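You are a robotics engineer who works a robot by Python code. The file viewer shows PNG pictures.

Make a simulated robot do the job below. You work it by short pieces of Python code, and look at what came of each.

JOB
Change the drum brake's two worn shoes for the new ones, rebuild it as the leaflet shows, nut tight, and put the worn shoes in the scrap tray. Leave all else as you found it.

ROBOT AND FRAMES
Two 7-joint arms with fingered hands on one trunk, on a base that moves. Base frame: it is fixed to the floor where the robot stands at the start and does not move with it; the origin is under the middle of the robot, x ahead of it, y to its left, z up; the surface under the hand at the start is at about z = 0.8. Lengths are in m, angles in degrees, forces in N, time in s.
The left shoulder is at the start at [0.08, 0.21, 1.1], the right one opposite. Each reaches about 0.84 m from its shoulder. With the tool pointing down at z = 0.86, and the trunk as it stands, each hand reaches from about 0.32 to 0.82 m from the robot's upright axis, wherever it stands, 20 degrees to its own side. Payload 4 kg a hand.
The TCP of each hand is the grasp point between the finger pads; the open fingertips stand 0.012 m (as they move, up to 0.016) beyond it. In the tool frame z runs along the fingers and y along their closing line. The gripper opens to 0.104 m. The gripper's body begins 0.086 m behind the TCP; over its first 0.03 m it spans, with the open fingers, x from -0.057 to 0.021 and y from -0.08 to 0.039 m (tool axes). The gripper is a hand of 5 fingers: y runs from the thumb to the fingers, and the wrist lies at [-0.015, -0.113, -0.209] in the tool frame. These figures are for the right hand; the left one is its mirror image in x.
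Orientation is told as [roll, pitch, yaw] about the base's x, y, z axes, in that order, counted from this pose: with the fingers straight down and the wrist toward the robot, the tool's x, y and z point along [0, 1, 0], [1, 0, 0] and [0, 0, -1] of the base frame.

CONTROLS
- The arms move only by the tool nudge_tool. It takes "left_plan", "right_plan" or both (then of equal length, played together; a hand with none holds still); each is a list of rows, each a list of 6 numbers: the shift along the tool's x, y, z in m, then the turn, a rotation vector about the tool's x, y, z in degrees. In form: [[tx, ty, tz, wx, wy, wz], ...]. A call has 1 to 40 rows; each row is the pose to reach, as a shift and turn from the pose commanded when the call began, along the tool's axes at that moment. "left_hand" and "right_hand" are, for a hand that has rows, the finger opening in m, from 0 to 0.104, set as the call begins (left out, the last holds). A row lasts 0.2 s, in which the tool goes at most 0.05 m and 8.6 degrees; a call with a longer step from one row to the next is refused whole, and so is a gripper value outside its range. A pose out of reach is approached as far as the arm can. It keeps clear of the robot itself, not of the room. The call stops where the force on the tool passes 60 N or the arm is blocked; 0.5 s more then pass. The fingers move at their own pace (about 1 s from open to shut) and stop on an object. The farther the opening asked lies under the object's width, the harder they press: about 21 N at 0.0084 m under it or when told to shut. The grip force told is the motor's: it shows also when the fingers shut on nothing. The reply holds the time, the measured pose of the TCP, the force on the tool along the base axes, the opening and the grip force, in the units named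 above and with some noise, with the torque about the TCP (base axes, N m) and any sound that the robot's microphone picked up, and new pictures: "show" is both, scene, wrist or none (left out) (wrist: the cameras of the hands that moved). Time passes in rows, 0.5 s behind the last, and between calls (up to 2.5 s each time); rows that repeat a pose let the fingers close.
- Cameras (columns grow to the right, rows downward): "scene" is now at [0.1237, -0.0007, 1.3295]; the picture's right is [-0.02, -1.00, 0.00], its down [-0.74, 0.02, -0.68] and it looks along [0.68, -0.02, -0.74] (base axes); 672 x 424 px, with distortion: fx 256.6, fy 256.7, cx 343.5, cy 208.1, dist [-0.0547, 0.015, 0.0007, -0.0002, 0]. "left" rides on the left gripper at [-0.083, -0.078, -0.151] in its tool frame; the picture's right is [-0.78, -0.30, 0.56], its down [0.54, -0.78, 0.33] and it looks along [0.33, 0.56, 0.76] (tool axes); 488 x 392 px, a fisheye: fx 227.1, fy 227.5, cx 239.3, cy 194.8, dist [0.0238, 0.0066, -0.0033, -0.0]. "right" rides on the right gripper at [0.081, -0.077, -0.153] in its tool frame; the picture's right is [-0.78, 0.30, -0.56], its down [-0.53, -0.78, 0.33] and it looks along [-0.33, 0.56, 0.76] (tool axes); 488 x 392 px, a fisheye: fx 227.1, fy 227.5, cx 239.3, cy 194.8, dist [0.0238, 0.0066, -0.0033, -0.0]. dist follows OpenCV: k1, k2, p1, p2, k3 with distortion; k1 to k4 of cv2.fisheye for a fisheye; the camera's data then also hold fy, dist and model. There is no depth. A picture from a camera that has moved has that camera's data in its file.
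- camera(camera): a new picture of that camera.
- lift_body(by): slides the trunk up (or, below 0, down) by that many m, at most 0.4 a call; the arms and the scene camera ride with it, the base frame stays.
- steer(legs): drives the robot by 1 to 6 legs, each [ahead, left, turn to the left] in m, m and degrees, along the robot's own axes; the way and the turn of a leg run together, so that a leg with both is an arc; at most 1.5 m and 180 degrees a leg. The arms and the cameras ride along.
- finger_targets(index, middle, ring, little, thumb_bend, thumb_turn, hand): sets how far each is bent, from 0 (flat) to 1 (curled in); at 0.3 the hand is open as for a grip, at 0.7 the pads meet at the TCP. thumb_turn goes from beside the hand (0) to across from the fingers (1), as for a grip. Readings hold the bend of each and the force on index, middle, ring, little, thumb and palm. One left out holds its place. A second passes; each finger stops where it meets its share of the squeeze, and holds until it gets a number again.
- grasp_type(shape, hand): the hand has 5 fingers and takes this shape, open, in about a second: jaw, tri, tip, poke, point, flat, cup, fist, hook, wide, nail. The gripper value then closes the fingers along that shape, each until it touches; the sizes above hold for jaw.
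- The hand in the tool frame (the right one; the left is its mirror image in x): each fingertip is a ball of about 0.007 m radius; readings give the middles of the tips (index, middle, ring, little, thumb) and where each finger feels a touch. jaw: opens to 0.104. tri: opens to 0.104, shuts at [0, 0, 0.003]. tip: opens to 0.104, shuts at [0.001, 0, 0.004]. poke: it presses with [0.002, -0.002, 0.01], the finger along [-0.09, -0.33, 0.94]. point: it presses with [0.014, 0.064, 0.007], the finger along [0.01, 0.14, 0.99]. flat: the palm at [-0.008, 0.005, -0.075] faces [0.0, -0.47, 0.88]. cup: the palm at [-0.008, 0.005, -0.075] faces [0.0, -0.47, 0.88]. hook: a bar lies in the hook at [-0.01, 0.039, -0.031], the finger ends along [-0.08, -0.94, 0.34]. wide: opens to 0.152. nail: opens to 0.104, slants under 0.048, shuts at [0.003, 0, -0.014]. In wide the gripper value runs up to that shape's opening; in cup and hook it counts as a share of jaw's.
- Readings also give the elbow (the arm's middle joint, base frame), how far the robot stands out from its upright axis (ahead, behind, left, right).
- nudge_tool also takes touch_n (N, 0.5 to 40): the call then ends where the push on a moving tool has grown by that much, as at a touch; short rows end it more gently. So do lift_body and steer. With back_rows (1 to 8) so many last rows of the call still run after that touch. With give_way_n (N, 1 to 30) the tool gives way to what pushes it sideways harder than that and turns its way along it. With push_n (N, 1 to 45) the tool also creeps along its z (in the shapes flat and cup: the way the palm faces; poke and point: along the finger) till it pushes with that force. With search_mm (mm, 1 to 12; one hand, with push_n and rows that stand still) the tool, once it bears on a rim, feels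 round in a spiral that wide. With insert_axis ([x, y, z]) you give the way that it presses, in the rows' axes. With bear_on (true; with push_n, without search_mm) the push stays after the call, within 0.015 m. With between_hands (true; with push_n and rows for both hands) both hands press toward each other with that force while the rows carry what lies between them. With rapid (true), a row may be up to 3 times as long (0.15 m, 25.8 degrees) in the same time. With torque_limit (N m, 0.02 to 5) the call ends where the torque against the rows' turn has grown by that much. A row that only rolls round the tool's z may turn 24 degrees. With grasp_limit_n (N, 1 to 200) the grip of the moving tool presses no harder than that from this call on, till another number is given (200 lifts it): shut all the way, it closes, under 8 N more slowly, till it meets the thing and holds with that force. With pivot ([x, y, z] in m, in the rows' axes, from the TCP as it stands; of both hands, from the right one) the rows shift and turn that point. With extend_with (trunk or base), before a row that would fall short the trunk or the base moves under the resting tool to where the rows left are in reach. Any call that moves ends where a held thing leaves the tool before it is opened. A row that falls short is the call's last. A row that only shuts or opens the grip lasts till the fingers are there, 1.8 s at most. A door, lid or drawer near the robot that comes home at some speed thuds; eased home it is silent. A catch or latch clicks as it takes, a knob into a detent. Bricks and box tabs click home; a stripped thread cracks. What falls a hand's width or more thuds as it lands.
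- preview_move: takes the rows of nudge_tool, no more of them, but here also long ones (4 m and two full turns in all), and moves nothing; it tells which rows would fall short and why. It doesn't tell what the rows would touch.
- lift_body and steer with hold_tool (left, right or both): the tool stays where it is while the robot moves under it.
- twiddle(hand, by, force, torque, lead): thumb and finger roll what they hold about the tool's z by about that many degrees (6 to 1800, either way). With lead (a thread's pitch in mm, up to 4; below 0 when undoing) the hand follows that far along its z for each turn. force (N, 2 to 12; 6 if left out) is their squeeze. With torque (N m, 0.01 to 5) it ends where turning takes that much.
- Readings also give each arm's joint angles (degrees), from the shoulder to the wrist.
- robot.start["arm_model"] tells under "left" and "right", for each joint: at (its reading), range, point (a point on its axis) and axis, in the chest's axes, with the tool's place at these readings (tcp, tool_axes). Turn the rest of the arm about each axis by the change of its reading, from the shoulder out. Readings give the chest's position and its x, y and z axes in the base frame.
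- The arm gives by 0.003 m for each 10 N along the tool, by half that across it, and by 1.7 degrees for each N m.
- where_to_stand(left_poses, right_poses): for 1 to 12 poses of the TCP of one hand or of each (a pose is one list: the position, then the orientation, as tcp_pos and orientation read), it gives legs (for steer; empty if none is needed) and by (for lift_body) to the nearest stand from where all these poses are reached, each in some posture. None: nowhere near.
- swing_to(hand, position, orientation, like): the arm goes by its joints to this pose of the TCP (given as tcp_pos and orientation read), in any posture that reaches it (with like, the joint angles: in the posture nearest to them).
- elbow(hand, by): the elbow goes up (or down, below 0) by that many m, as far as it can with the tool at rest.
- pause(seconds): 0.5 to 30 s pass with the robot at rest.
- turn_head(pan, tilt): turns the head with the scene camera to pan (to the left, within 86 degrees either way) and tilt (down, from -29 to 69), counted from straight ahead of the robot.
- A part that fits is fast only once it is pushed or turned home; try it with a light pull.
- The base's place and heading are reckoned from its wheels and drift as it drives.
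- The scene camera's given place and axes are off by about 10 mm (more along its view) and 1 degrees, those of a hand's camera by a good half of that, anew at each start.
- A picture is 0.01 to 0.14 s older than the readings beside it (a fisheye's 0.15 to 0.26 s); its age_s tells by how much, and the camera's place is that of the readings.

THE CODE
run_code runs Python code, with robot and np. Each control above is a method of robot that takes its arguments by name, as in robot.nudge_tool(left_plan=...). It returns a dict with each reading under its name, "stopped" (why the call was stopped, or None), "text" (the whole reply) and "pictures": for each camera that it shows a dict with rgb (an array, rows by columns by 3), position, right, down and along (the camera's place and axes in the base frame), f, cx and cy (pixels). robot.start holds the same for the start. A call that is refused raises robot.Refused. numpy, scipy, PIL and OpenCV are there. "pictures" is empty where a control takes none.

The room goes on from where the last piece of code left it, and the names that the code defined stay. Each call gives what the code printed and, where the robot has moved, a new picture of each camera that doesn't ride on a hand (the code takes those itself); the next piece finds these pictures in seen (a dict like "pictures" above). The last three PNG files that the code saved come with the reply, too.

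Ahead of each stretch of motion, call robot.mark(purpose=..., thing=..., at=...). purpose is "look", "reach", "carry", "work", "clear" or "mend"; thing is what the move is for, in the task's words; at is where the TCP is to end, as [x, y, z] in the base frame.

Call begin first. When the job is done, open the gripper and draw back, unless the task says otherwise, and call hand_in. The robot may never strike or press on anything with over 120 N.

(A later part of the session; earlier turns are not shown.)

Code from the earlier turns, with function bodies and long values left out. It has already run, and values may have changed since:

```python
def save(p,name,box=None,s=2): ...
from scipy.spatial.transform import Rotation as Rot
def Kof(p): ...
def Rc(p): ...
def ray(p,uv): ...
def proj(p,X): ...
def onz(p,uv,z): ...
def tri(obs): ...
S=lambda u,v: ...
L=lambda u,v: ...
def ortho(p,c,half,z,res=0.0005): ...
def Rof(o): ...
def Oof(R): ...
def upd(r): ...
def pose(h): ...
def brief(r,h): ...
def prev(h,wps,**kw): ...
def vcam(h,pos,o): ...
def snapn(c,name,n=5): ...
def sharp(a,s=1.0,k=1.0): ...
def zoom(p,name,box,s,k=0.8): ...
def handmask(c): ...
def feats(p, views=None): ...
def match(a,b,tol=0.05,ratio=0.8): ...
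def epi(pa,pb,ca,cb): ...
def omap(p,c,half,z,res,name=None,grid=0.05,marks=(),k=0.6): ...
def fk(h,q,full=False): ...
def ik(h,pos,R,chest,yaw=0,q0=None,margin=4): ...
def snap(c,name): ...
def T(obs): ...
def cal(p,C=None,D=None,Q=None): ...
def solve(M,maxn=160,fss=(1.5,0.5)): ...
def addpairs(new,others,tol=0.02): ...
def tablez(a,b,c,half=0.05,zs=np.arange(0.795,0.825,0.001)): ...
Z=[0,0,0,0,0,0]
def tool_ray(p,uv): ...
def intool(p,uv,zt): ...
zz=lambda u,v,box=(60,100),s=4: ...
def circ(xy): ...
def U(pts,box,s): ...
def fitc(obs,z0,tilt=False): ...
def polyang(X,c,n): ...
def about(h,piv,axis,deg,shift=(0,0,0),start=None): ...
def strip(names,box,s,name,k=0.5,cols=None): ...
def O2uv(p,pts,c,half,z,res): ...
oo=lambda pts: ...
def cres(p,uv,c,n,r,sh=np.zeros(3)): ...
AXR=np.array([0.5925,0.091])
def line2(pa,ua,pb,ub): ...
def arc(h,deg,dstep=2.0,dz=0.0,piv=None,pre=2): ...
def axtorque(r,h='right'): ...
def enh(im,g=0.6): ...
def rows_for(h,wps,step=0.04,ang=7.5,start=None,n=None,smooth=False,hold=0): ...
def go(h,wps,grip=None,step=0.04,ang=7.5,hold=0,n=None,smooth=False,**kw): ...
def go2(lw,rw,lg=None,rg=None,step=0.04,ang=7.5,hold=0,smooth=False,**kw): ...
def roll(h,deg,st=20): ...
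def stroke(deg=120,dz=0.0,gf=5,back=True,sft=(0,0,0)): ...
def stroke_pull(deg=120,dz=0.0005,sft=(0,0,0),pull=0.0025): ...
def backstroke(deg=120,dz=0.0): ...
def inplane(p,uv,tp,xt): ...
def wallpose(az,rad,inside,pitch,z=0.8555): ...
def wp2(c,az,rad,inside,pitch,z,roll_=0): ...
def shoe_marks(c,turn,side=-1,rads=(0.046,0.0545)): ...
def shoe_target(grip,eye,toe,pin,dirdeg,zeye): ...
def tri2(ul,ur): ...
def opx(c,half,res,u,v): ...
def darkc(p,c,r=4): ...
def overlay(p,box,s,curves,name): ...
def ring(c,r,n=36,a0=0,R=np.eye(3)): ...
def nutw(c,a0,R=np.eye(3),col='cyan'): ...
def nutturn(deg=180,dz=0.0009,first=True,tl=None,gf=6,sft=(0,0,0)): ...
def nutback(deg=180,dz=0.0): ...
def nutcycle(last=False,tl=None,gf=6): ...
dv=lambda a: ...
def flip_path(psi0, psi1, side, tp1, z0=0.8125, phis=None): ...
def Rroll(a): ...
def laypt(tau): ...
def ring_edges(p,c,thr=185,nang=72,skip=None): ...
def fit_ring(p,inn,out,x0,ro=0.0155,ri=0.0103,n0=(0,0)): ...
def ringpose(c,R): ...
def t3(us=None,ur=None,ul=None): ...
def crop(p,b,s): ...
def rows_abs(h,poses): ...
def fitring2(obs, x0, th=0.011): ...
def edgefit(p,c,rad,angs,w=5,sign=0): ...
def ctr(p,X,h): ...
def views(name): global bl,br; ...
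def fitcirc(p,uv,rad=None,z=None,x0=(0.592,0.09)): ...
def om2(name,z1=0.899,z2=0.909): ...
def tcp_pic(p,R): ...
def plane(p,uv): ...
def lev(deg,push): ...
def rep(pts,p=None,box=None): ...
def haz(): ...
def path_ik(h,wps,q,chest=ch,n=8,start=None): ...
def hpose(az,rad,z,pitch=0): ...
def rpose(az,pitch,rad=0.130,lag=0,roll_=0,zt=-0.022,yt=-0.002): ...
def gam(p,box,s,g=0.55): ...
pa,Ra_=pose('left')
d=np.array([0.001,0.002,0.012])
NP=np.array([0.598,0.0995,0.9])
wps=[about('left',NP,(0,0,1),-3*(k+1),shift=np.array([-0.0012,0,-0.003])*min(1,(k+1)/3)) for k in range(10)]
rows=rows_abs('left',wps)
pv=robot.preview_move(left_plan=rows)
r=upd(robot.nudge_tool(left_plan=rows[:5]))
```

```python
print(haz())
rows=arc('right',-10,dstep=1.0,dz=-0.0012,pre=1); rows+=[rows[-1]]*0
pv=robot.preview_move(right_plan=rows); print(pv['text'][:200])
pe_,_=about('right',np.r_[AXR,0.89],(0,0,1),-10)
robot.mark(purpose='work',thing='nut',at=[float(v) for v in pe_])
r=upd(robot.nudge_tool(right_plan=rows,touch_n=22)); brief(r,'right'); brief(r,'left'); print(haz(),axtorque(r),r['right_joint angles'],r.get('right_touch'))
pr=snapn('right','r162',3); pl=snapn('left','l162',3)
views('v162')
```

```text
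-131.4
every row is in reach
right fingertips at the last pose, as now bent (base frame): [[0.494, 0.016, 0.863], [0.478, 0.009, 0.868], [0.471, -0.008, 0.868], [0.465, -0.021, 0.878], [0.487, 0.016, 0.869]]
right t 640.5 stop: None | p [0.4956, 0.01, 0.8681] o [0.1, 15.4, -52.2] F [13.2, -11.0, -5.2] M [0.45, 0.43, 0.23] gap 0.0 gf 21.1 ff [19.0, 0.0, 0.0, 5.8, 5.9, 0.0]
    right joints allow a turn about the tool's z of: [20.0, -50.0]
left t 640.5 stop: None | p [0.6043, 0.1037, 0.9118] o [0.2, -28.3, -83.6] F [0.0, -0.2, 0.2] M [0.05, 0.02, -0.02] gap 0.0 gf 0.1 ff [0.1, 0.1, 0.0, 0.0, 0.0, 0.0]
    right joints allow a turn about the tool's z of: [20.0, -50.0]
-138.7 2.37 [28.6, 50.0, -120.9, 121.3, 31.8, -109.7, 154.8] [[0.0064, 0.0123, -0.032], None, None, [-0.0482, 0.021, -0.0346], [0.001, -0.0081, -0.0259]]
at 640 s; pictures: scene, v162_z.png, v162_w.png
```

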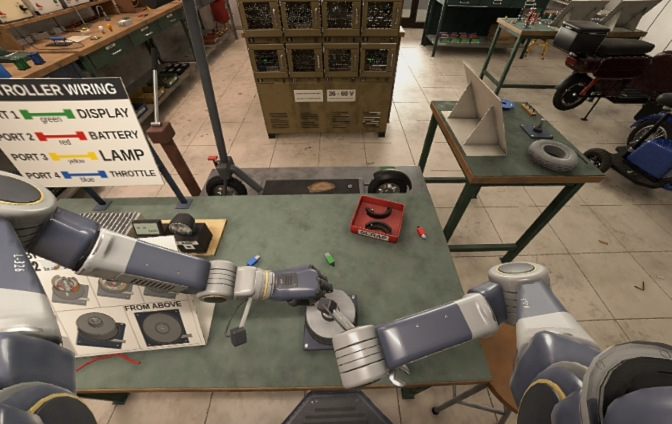

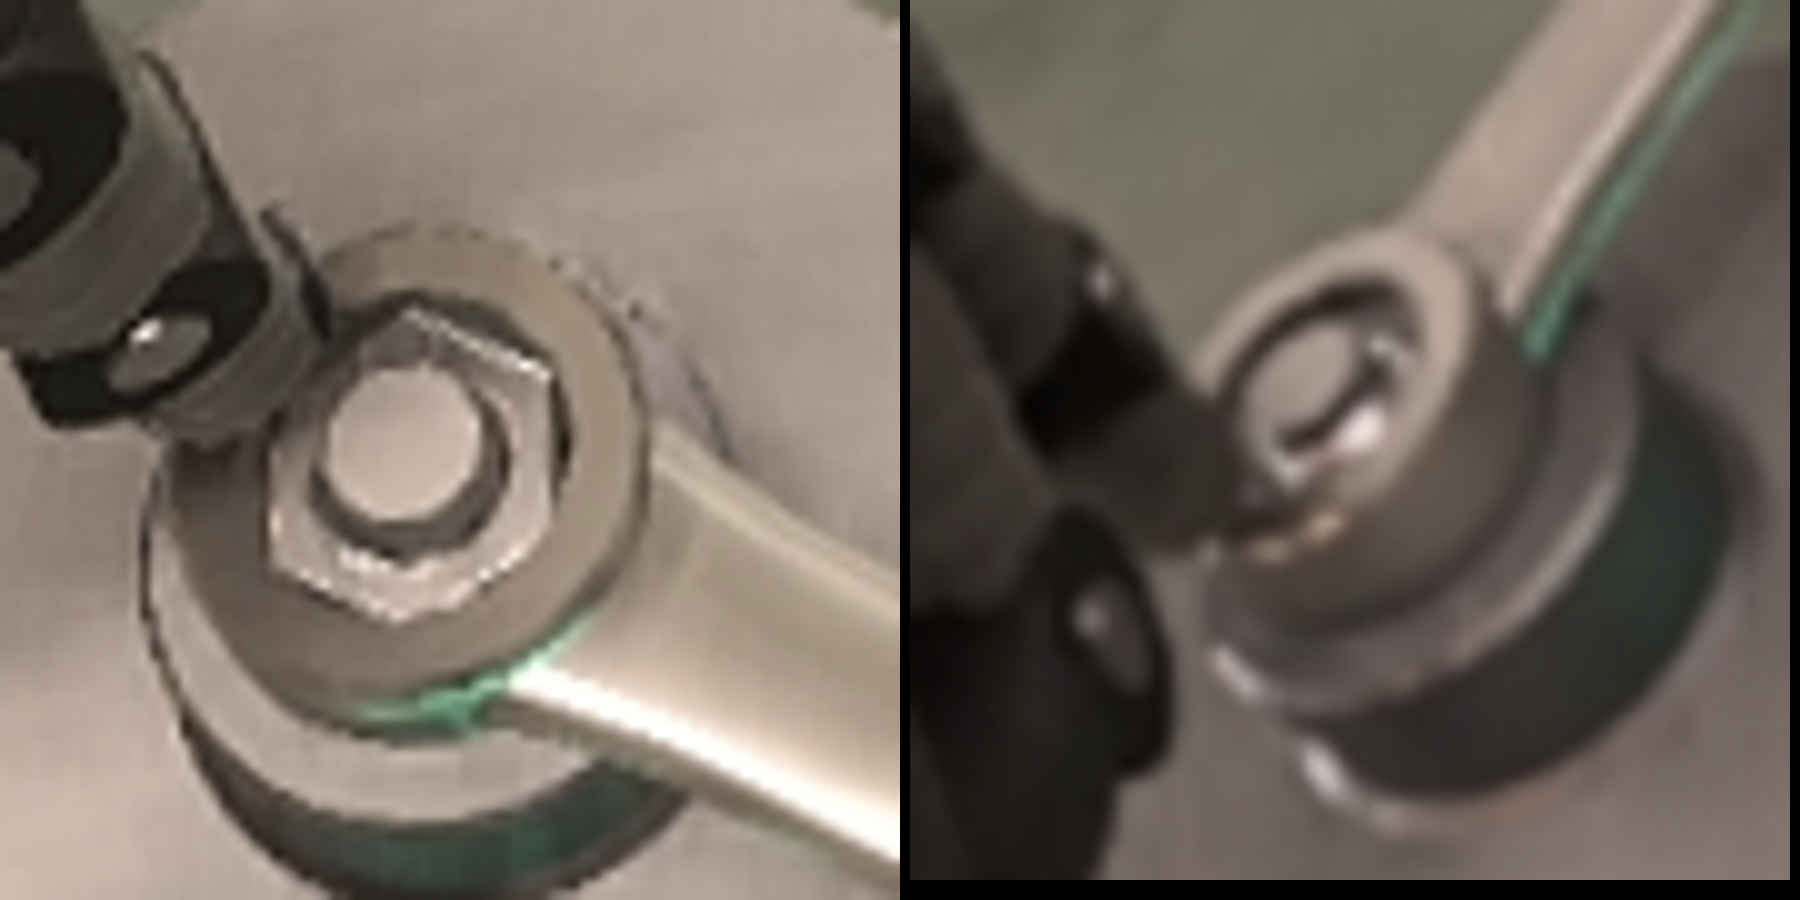

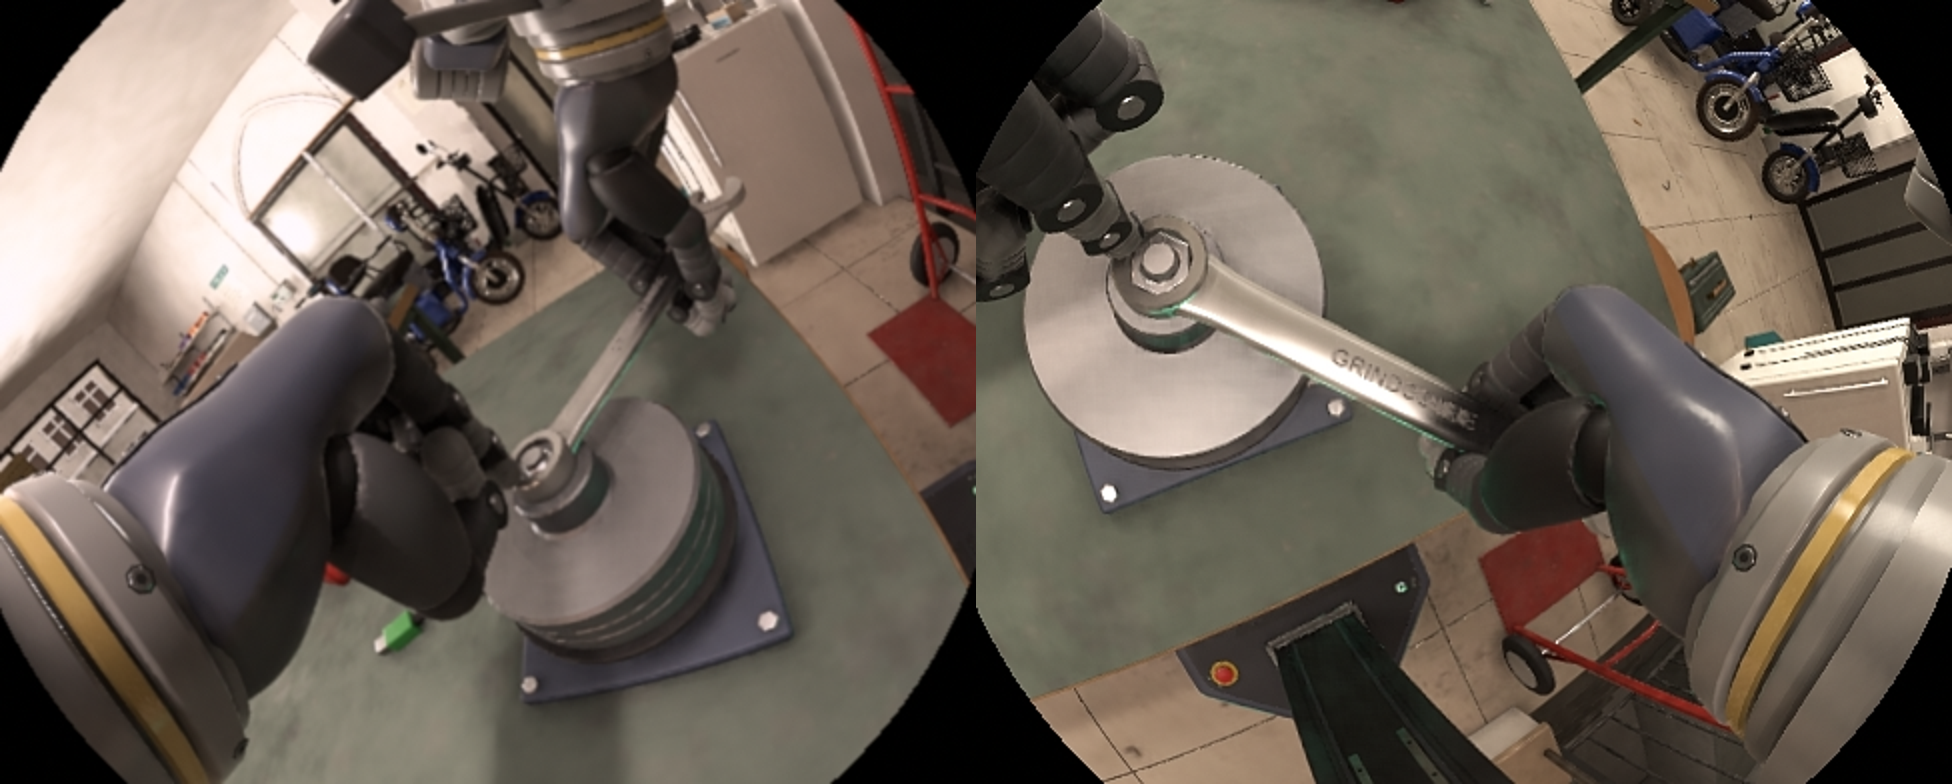

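```python
print([ (j['range']) for j in robot.start['arm_model']['right']['joints']] if 'joints' in robot.start['arm_model']['right'] else robot.start['arm_model']['right'].keys())
pa,Ra_=pose('right')
def tpath(deg,dp=0,dl=0,dz=0,n=None):
    n=n or int(abs(deg))
    pa,Ra_=pose('right'); s0=pa+Ra_@np.array([0,0.0,-0.026]); out=[]
    for k in range(1,n+1):
        f=k/n
        Q=Rot.from_rotvec([0,0,np.radians(deg*f)]).as_matrix(); piv=np.r_[AXR,0.89]
        s=piv+Q@(s0-piv)+[0,0,dz*min(1,3*f)]
        o=Oof(Ra_)+[0,dp*f,deg*f+dl*f]; Rq=Rof(o)
        out.append((s-Rq@np.array([0,0.0,-0.026]),Rq))
    return out
for deg,dp,dl in [(-20,0,0),(-20,4,0),(-20,7,0),(-20,4,4),(-26,7,4)]:
    pv=robot.preview_move(right_plan=rows_abs('right',tpath(deg,dp,dl))); print(deg,dp,dl,pv['text'][:260].replace('\n',' / '))
```

```text
dict_keys(['at', 'range', 'point', 'axis', 'slides', 'tcp', 'tool_axes'])
-20 0 0 right hand would fall short: row 15, 16, 17, 18, 19, 20 (row 15: joint 6, 7 at its end (1 is at the shoulder); short by 0.004 m and 1.0 degrees; another posture of the arm reaches the last pose; with extend_with the robot looks for a place from which the rows 
-20 4 0 right hand would fall short: row 19, 20 (row 19: joint 6, 7 at its end (1 is at the shoulder); short by 0.003 m and 1.0 degrees; another posture of the arm reaches the last pose; with extend_with the robot looks for a place from which the rows are in reach) / ri
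-20 7 0 every row is in reach / right fingertips at the last pose, as now bent (base frame): [[0.471, 0.053, 0.862], [0.454, 0.054, 0.869], [0.442, 0.041, 0.868], [0.432, 0.024, 0.874], [0.465, 0.056, 0.87]]
-20 4 4 every row is in reach / right fingertips at the last pose, as now bent (base frame): [[0.471, 0.052, 0.862], [0.454, 0.052, 0.869], [0.443, 0.037, 0.867], [0.434, 0.021, 0.875], [0.465, 0.055, 0.869]]
-26 7 4 right hand would fall short: row 26 (row 26: joint 6, 7 at its end (1 is at the shoulder); short by 0.003 m and 1.0 degrees; another posture of the arm reaches the last pose; with extend_with the robot looks for a place from which the rows are in reach) / right
at 640 s; pictures: scene
```

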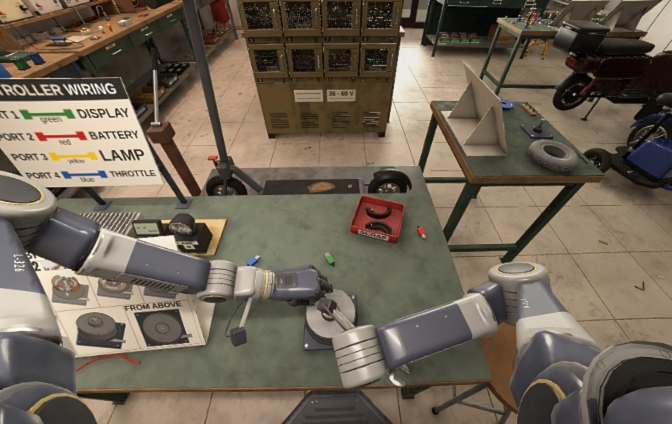

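```python
wps=tpath(-20,6,2,dz=-0.001)
rows=rows_abs('right',wps)
pv=robot.preview_move(right_plan=rows); print(pv['text'][:100])
robot.mark(purpose='work',thing='nut',at=[float(v) for v in wps[-1][0]])
r=upd(robot.nudge_tool(right_plan=rows,touch_n=14)); brief(r,'right'); brief(r,'left'); print(haz(),axtorque(r),r['right_joint angles'],r.get('right_touch'))
ps=snapn('scene','s163',2); pr=snapn('right','r163',3); pl=snapn('left','l163',3)
views('v163')
```

```text
every row is in reach
right fingertips at the last pose, as now bent (base frame): [[0.471, 0.053, 0
right t 644.9 stop: None | p [0.4739, 0.0466, 0.8701] o [-0.1, 21.0, -70.3] F [16.2, -18.6, -5.2] M [0.59, 0.44, 0.37] gap 0.0 gf 21.2 ff [21.4, 0.0, 0.0, 7.8, 3.5, 0.1]
    right joints allow a turn about the tool's z of: [0.0, -60.0]
left t 644.9 stop: None | p [0.6047, 0.1029, 0.9117] o [0.1, -28.1, -83.5] F [-0.4, 1.2, -0.8] M [0.02, -0.01, 0.02] gap 0.0 gf 0.2 ff [0.0, 0.0, 0.0, 0.0, 0.0, 0.0]
    right joints allow a turn about the tool's z of: [0.0, -60.0]
-157.4 3.3 [24.8, 39.2, -111.5, 118.1, 33.1, -115.2, 168.1] [[0.0066, 0.0127, -0.0328], None, None, [-0.0478, 0.0221, -0.0352], [0.0022, -0.0063, -0.0257]]
at 645 s; pictures: scene, v163_z.png, v163_w.png
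```

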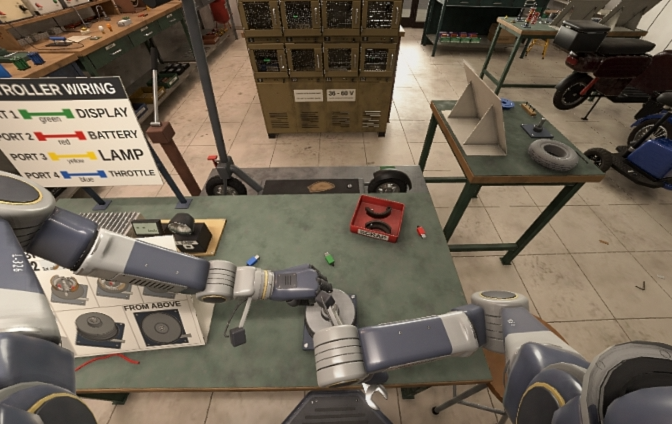

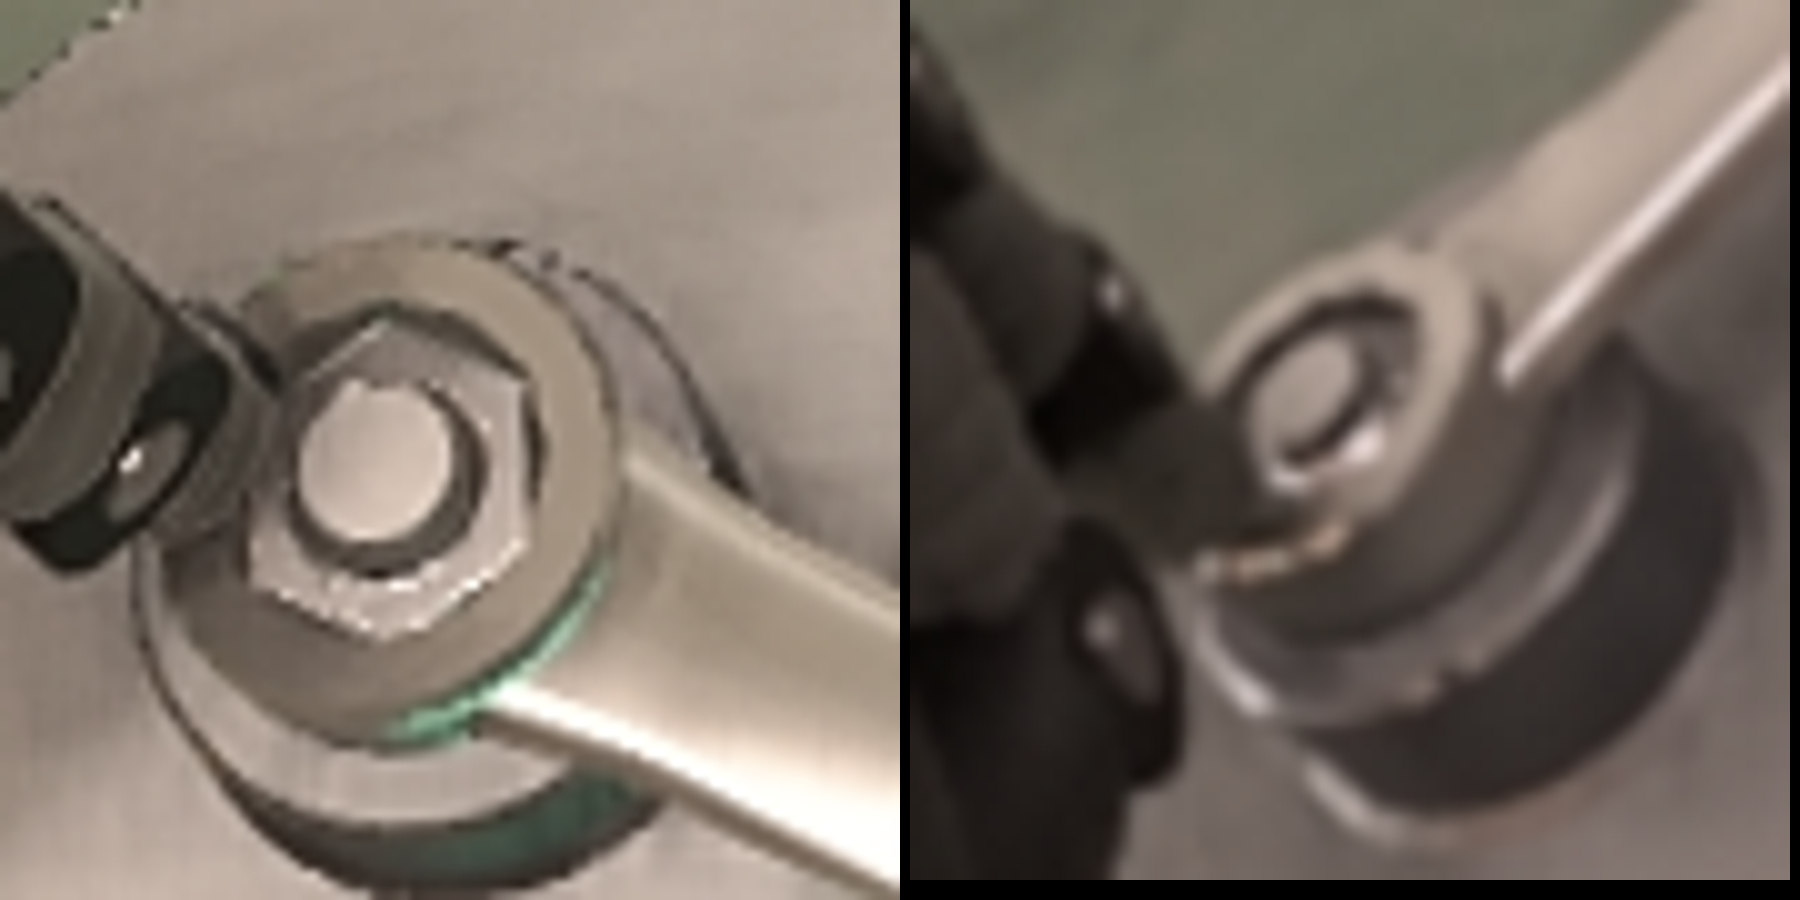

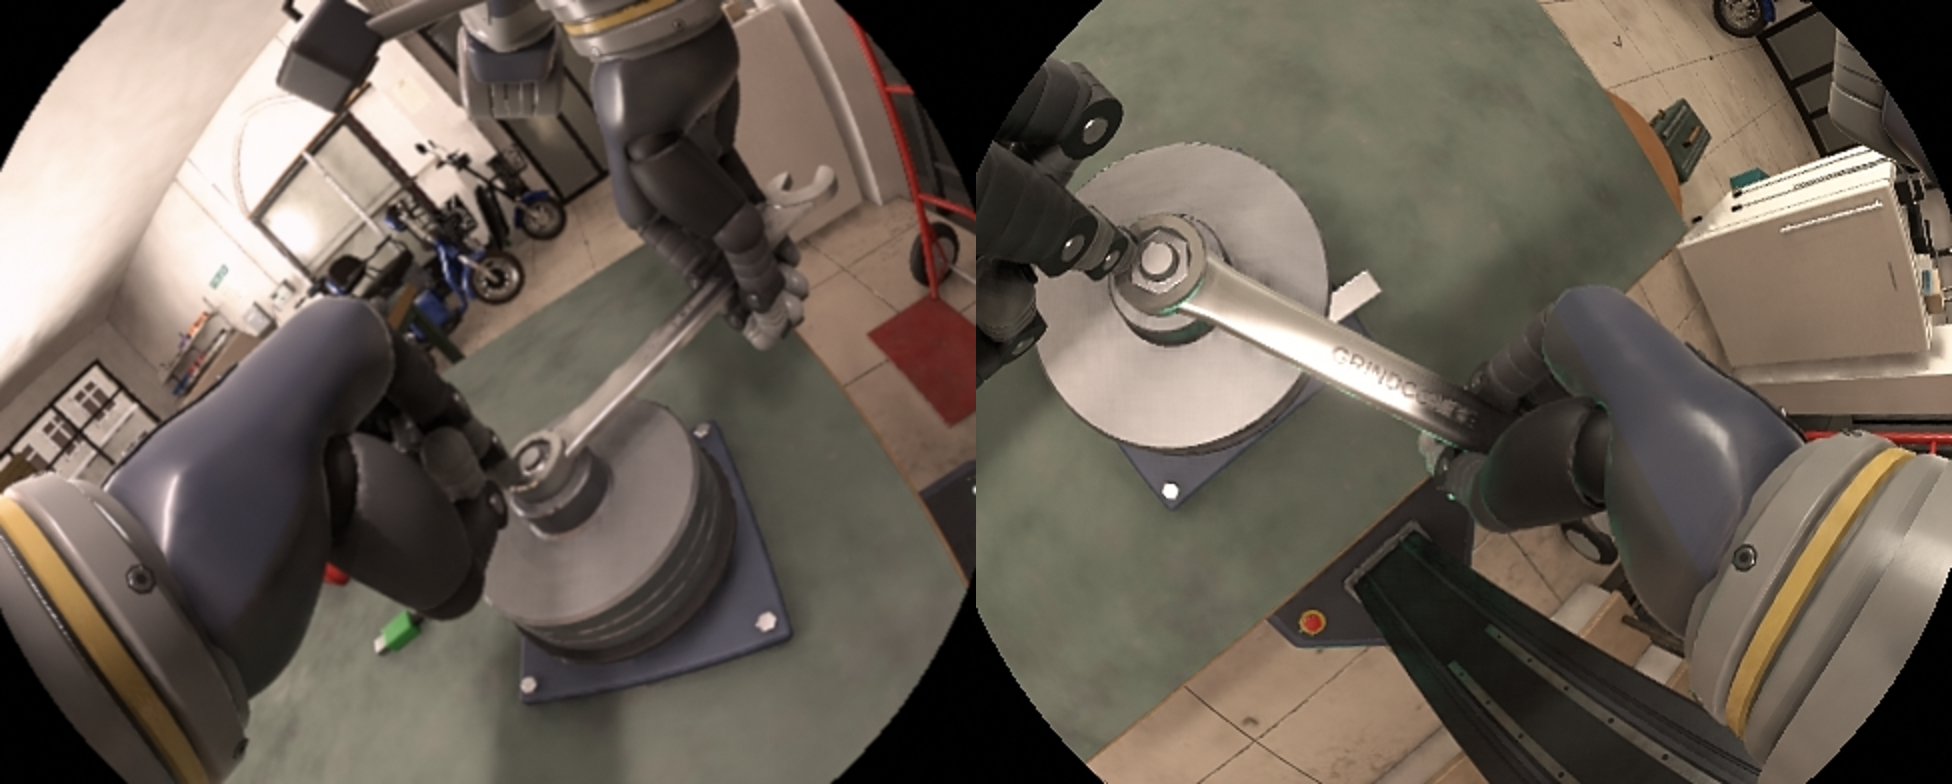

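```python
import linecache
pa,Ra_=pose('left'); BL=np.array([-0.003,0.0005,0.0039]); b0_=pa+Ra_@BL; print(b0_)
o0=Oof(Ra_); N_=8; lw=[]
for k in range(1,N_+1):
    f=k/N_; Rq=Rof(o0+(np.array([0,-37,-72])-o0)*f)
    b=b0_+np.array([-0.007,0.003,0])*f+np.array([0,0,0.003])*min(1,3*f)
    lw.append((b-Rq@BL,Rq))
rw=tpath(6.5,-3,-1,dz=-0.001,n=N_)
lr,rr_=rows_abs('left',lw),rows_abs('right',rw)
pv=robot.preview_move(left_plan=lr,right_plan=rr_); print(pv['text'][:400])
if pv['text'].startswith('every'):
    robot.mark(purpose='work',thing='spanner (ease off the tight nut)',at=[float(v) for v in rw[-1][0]])
    r=upd(robot.nudge_tool(left_plan=lr,right_plan=rr_)); brief(r,'right'); brief(r,'left'); print(haz(),axtorque(r),r.get('right_touch'),r['left_elbow'])
    ps=snapn('scene','s164',2); pr=snapn('right','r164',3); pl=snapn('left','l164',3)
    views('v164')
```

```text
[0.602  0.1003 0.9085]
every row is in reach
left fingertips at the last pose, as now bent (base frame): [[0.595, 0.106, 0.913], [0.596, 0.141, 0.951], [0.609, 0.153, 0.955], [0.619, 0.162, 0.96], [0.583, 0.133, 0.946]]
right fingertips at the last pose, as now bent (base frame): [[0.478, 0.038, 0.86], [0.461, 0.038, 0.865], [0.45, 0.023, 0.865], [0.443, 0.006, 0.873], [0.472, 0.04, 0.867]]
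right t 647.0 stop: None | p [0.4739, 0.0424, 0.868] o [0.3, 17.7, -65.1] F [4.6, 0.5, -3.0] M [0.03, 0.18, 0.0] gap 0.0 gf 21.3 ff [8.5, 0.1, 0.0, 1.9, 6.5, 0.0]
    left joints allow a turn about the tool's z of: [170.0, -20.0] / right joints allow a turn about the tool's z of: [0.0, -50.0]
left t 647.0 stop: None | p [0.5977, 0.11, 0.9154] o [0.1, -37.1, -72.0] F [0.2, -0.3, 0.0] M [-0.01, 0.02, -0.01] gap 0.0 gf 0.1 ff [0.0, 0.0, 0.0, 0.0, 0.0, 0.0]
    left joints allow a turn about the tool's z of: [170.0, -20.0] / right joints allow a turn about the tool's z of: [0.0, -50.0]
-156.0 0.16 [[0.0092, 0.0124, -0.0328], None, None, [-0.0497, 0.0193, -0.0349], [0.0014, -0.0069, -0.0266]] [0.4901, 0.5532, 1.1996]
at 647 s; pictures: scene, v164_z.png, v164_w.png
```

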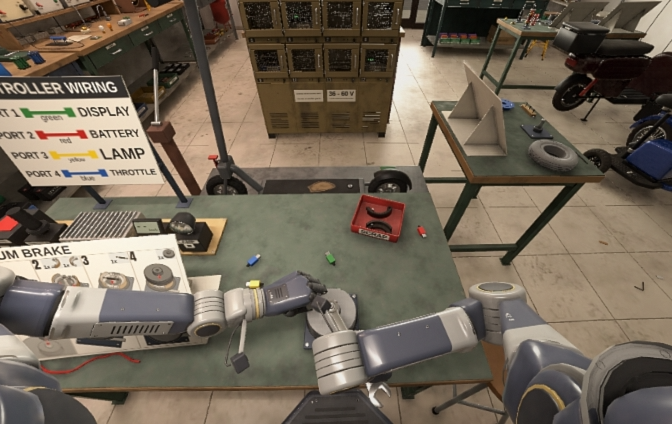

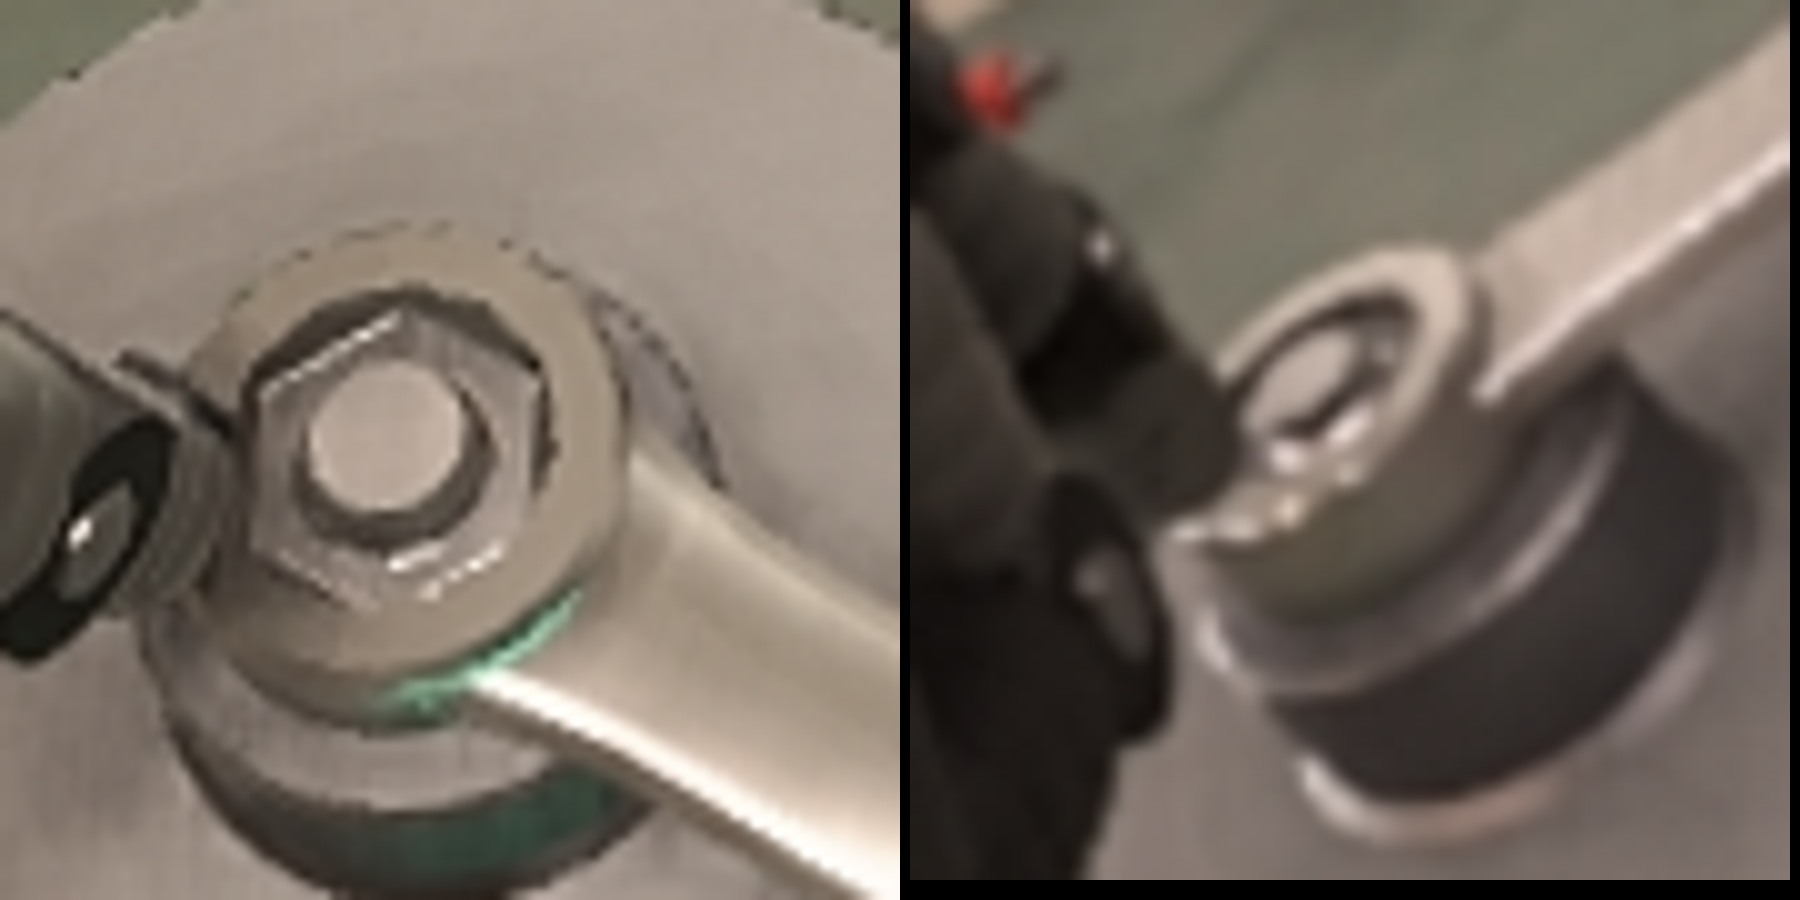

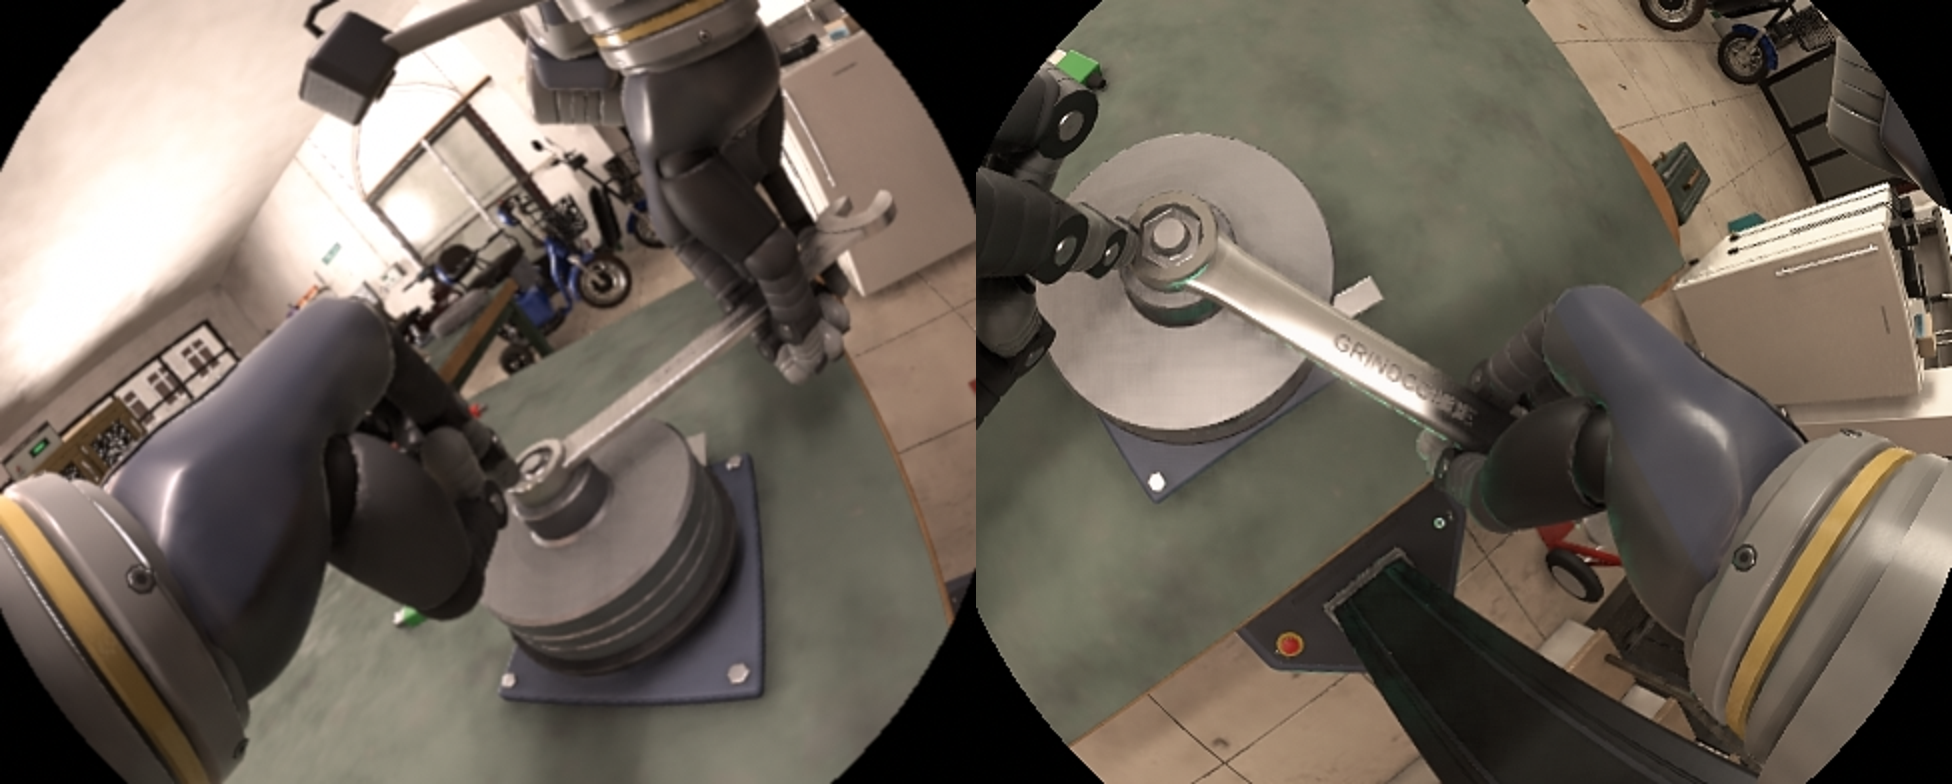

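```python
om2('o164.png',0.899,0.910)
omap(pr,(0.54,0.065),0.08,0.895,0.00016,'o164b.png',grid=0.01,k=0.8)
pa,Ra_=pose('left'); print(pa+Ra_@BL, r['left_fingertips'][0])
```

```text
[0.5957 0.1065 0.9126] [-0.0033, 0.0006, 0.0039]
at 647 s; pictures: o164.png, o164b.png
```

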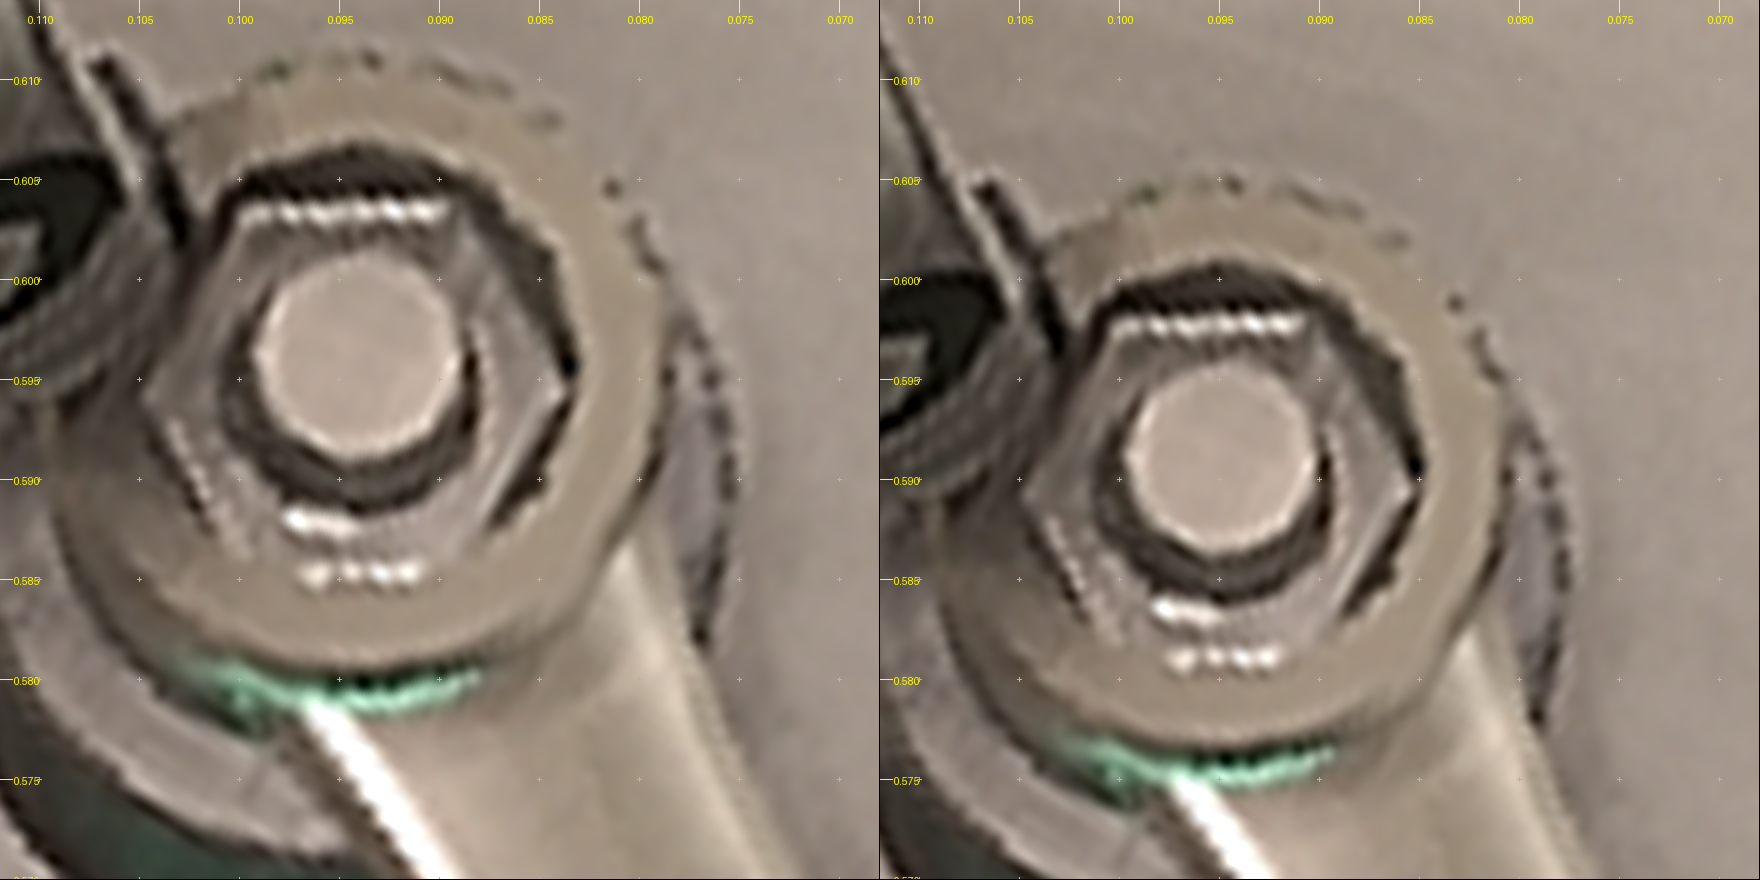

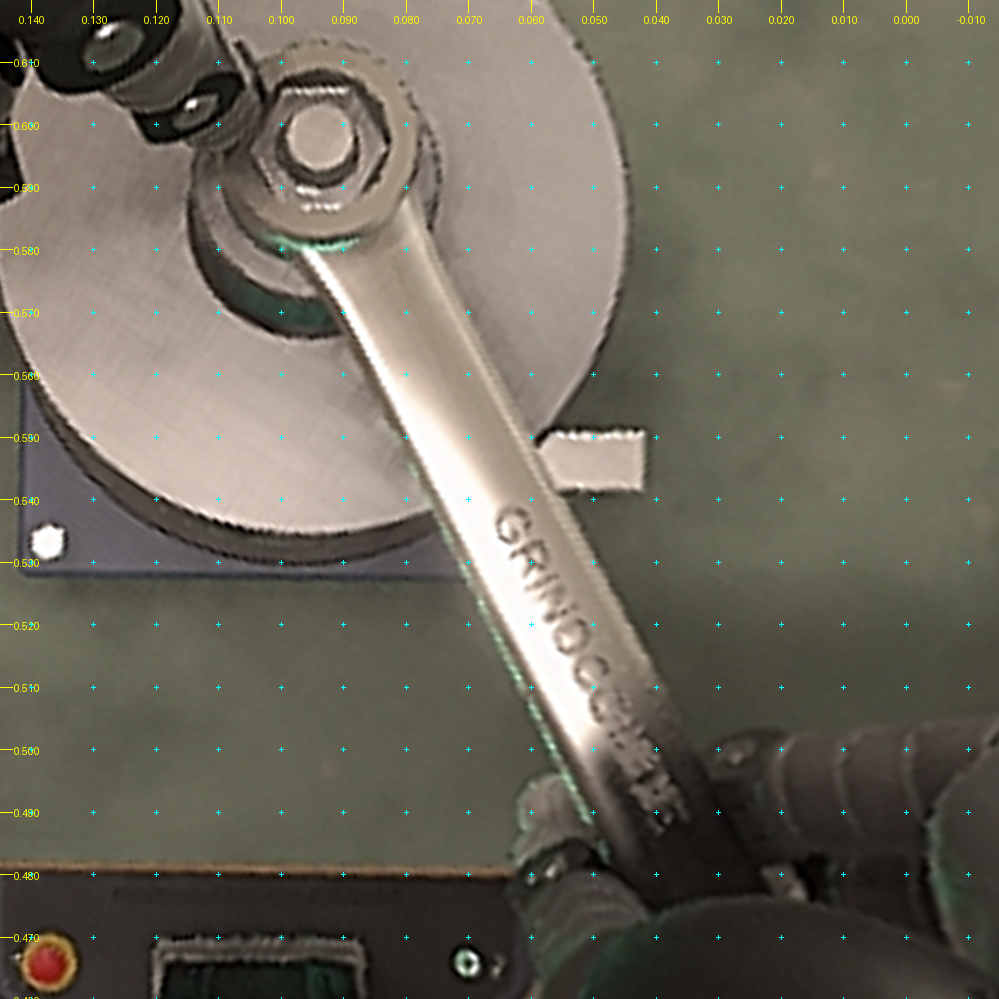

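```python
pa,Ra_=pose('left')
robot.mark(purpose='work',thing='spanner (hold ring down)',at=[float(v) for v in pa+[0,-0.001,-0.004]])
rows=rows_abs('left',[(pa+np.array([0,-0.001*min(1,k/2),-0.0015*k]),Ra_) for k in range(1,7)])
r=upd(robot.nudge_tool(left_plan=rows,touch_n=3)); brief(r,'left'); print(r.get('left_touch'))
if r['stopped']:
    dn=[float(v) for v in pose('left')[1].T@np.array([0,0,-1.])]
    r=upd(robot.nudge_tool(left_plan=[Z]*4,push_n=12,bear_on=True,insert_axis=dn)); brief(r,'left'); brief(r,'right'); print(r.get('left_touch'),r['left_fingertips'][0])
pr=snapn('right','r165',3); pl=snapn('left','l165',3)
views('v165')
```

```text
left t 648.9 stop: stopped in row 6 (left hand): the force on the tool changed by as much as was asked; the commanded pose now lies on the row's line, as far along as the tool got | p [0.5984, 0.1071, 0.9103] o [0.2, -37.1, -72.0] F [0.8, 0.3, 1.7] M [-0.01, 0.02, 0.0] gap 0.0 gf 0.2 ff [1.5, 0.0, 0.0, 0.0, 0.1, 0.0]
    left joints allow a turn about the tool's z of: [250.0, -30.0] / stopped in row 6 (left hand): the force on the tool changed by as much as was asked; the commanded pose now lies on the row's line, as far along as the tool got
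[[-0.0017, -0.0024, 0.0078], None, None, None, None]
left t 650.2 stop: None | p [0.5974, 0.1086, 0.9086] o [0.0, -37.8, -71.8] F [0.0, 2.9, 10.4] M [-0.01, -0.02, -0.01] gap 0.0 gf 0.0 ff [12.3, 0.0, 0.0, 0.0, 0.1, 0.0]
    left joints allow a turn about the tool's z of: [250.0, -30.0]
right t 650.2 stop: None | p [0.4745, 0.0405, 0.8688] o [0.1, 18.0, -65.4] F [1.8, -2.1, -3.5] M [0.17, 0.16, -0.07] gap 0.0 gf 20.6 ff [16.2, 0.0, 0.0, 0.2, 11.0, 0.0]
    left joints allow a turn about the tool's z of: [250.0, -30.0]
[[-0.002, -0.0003, 0.0069], None, None, None, None] [-0.0018, 0.0018, 0.0044]
at 650 s; pictures: scene, v165_z.png, v165_w.png
```

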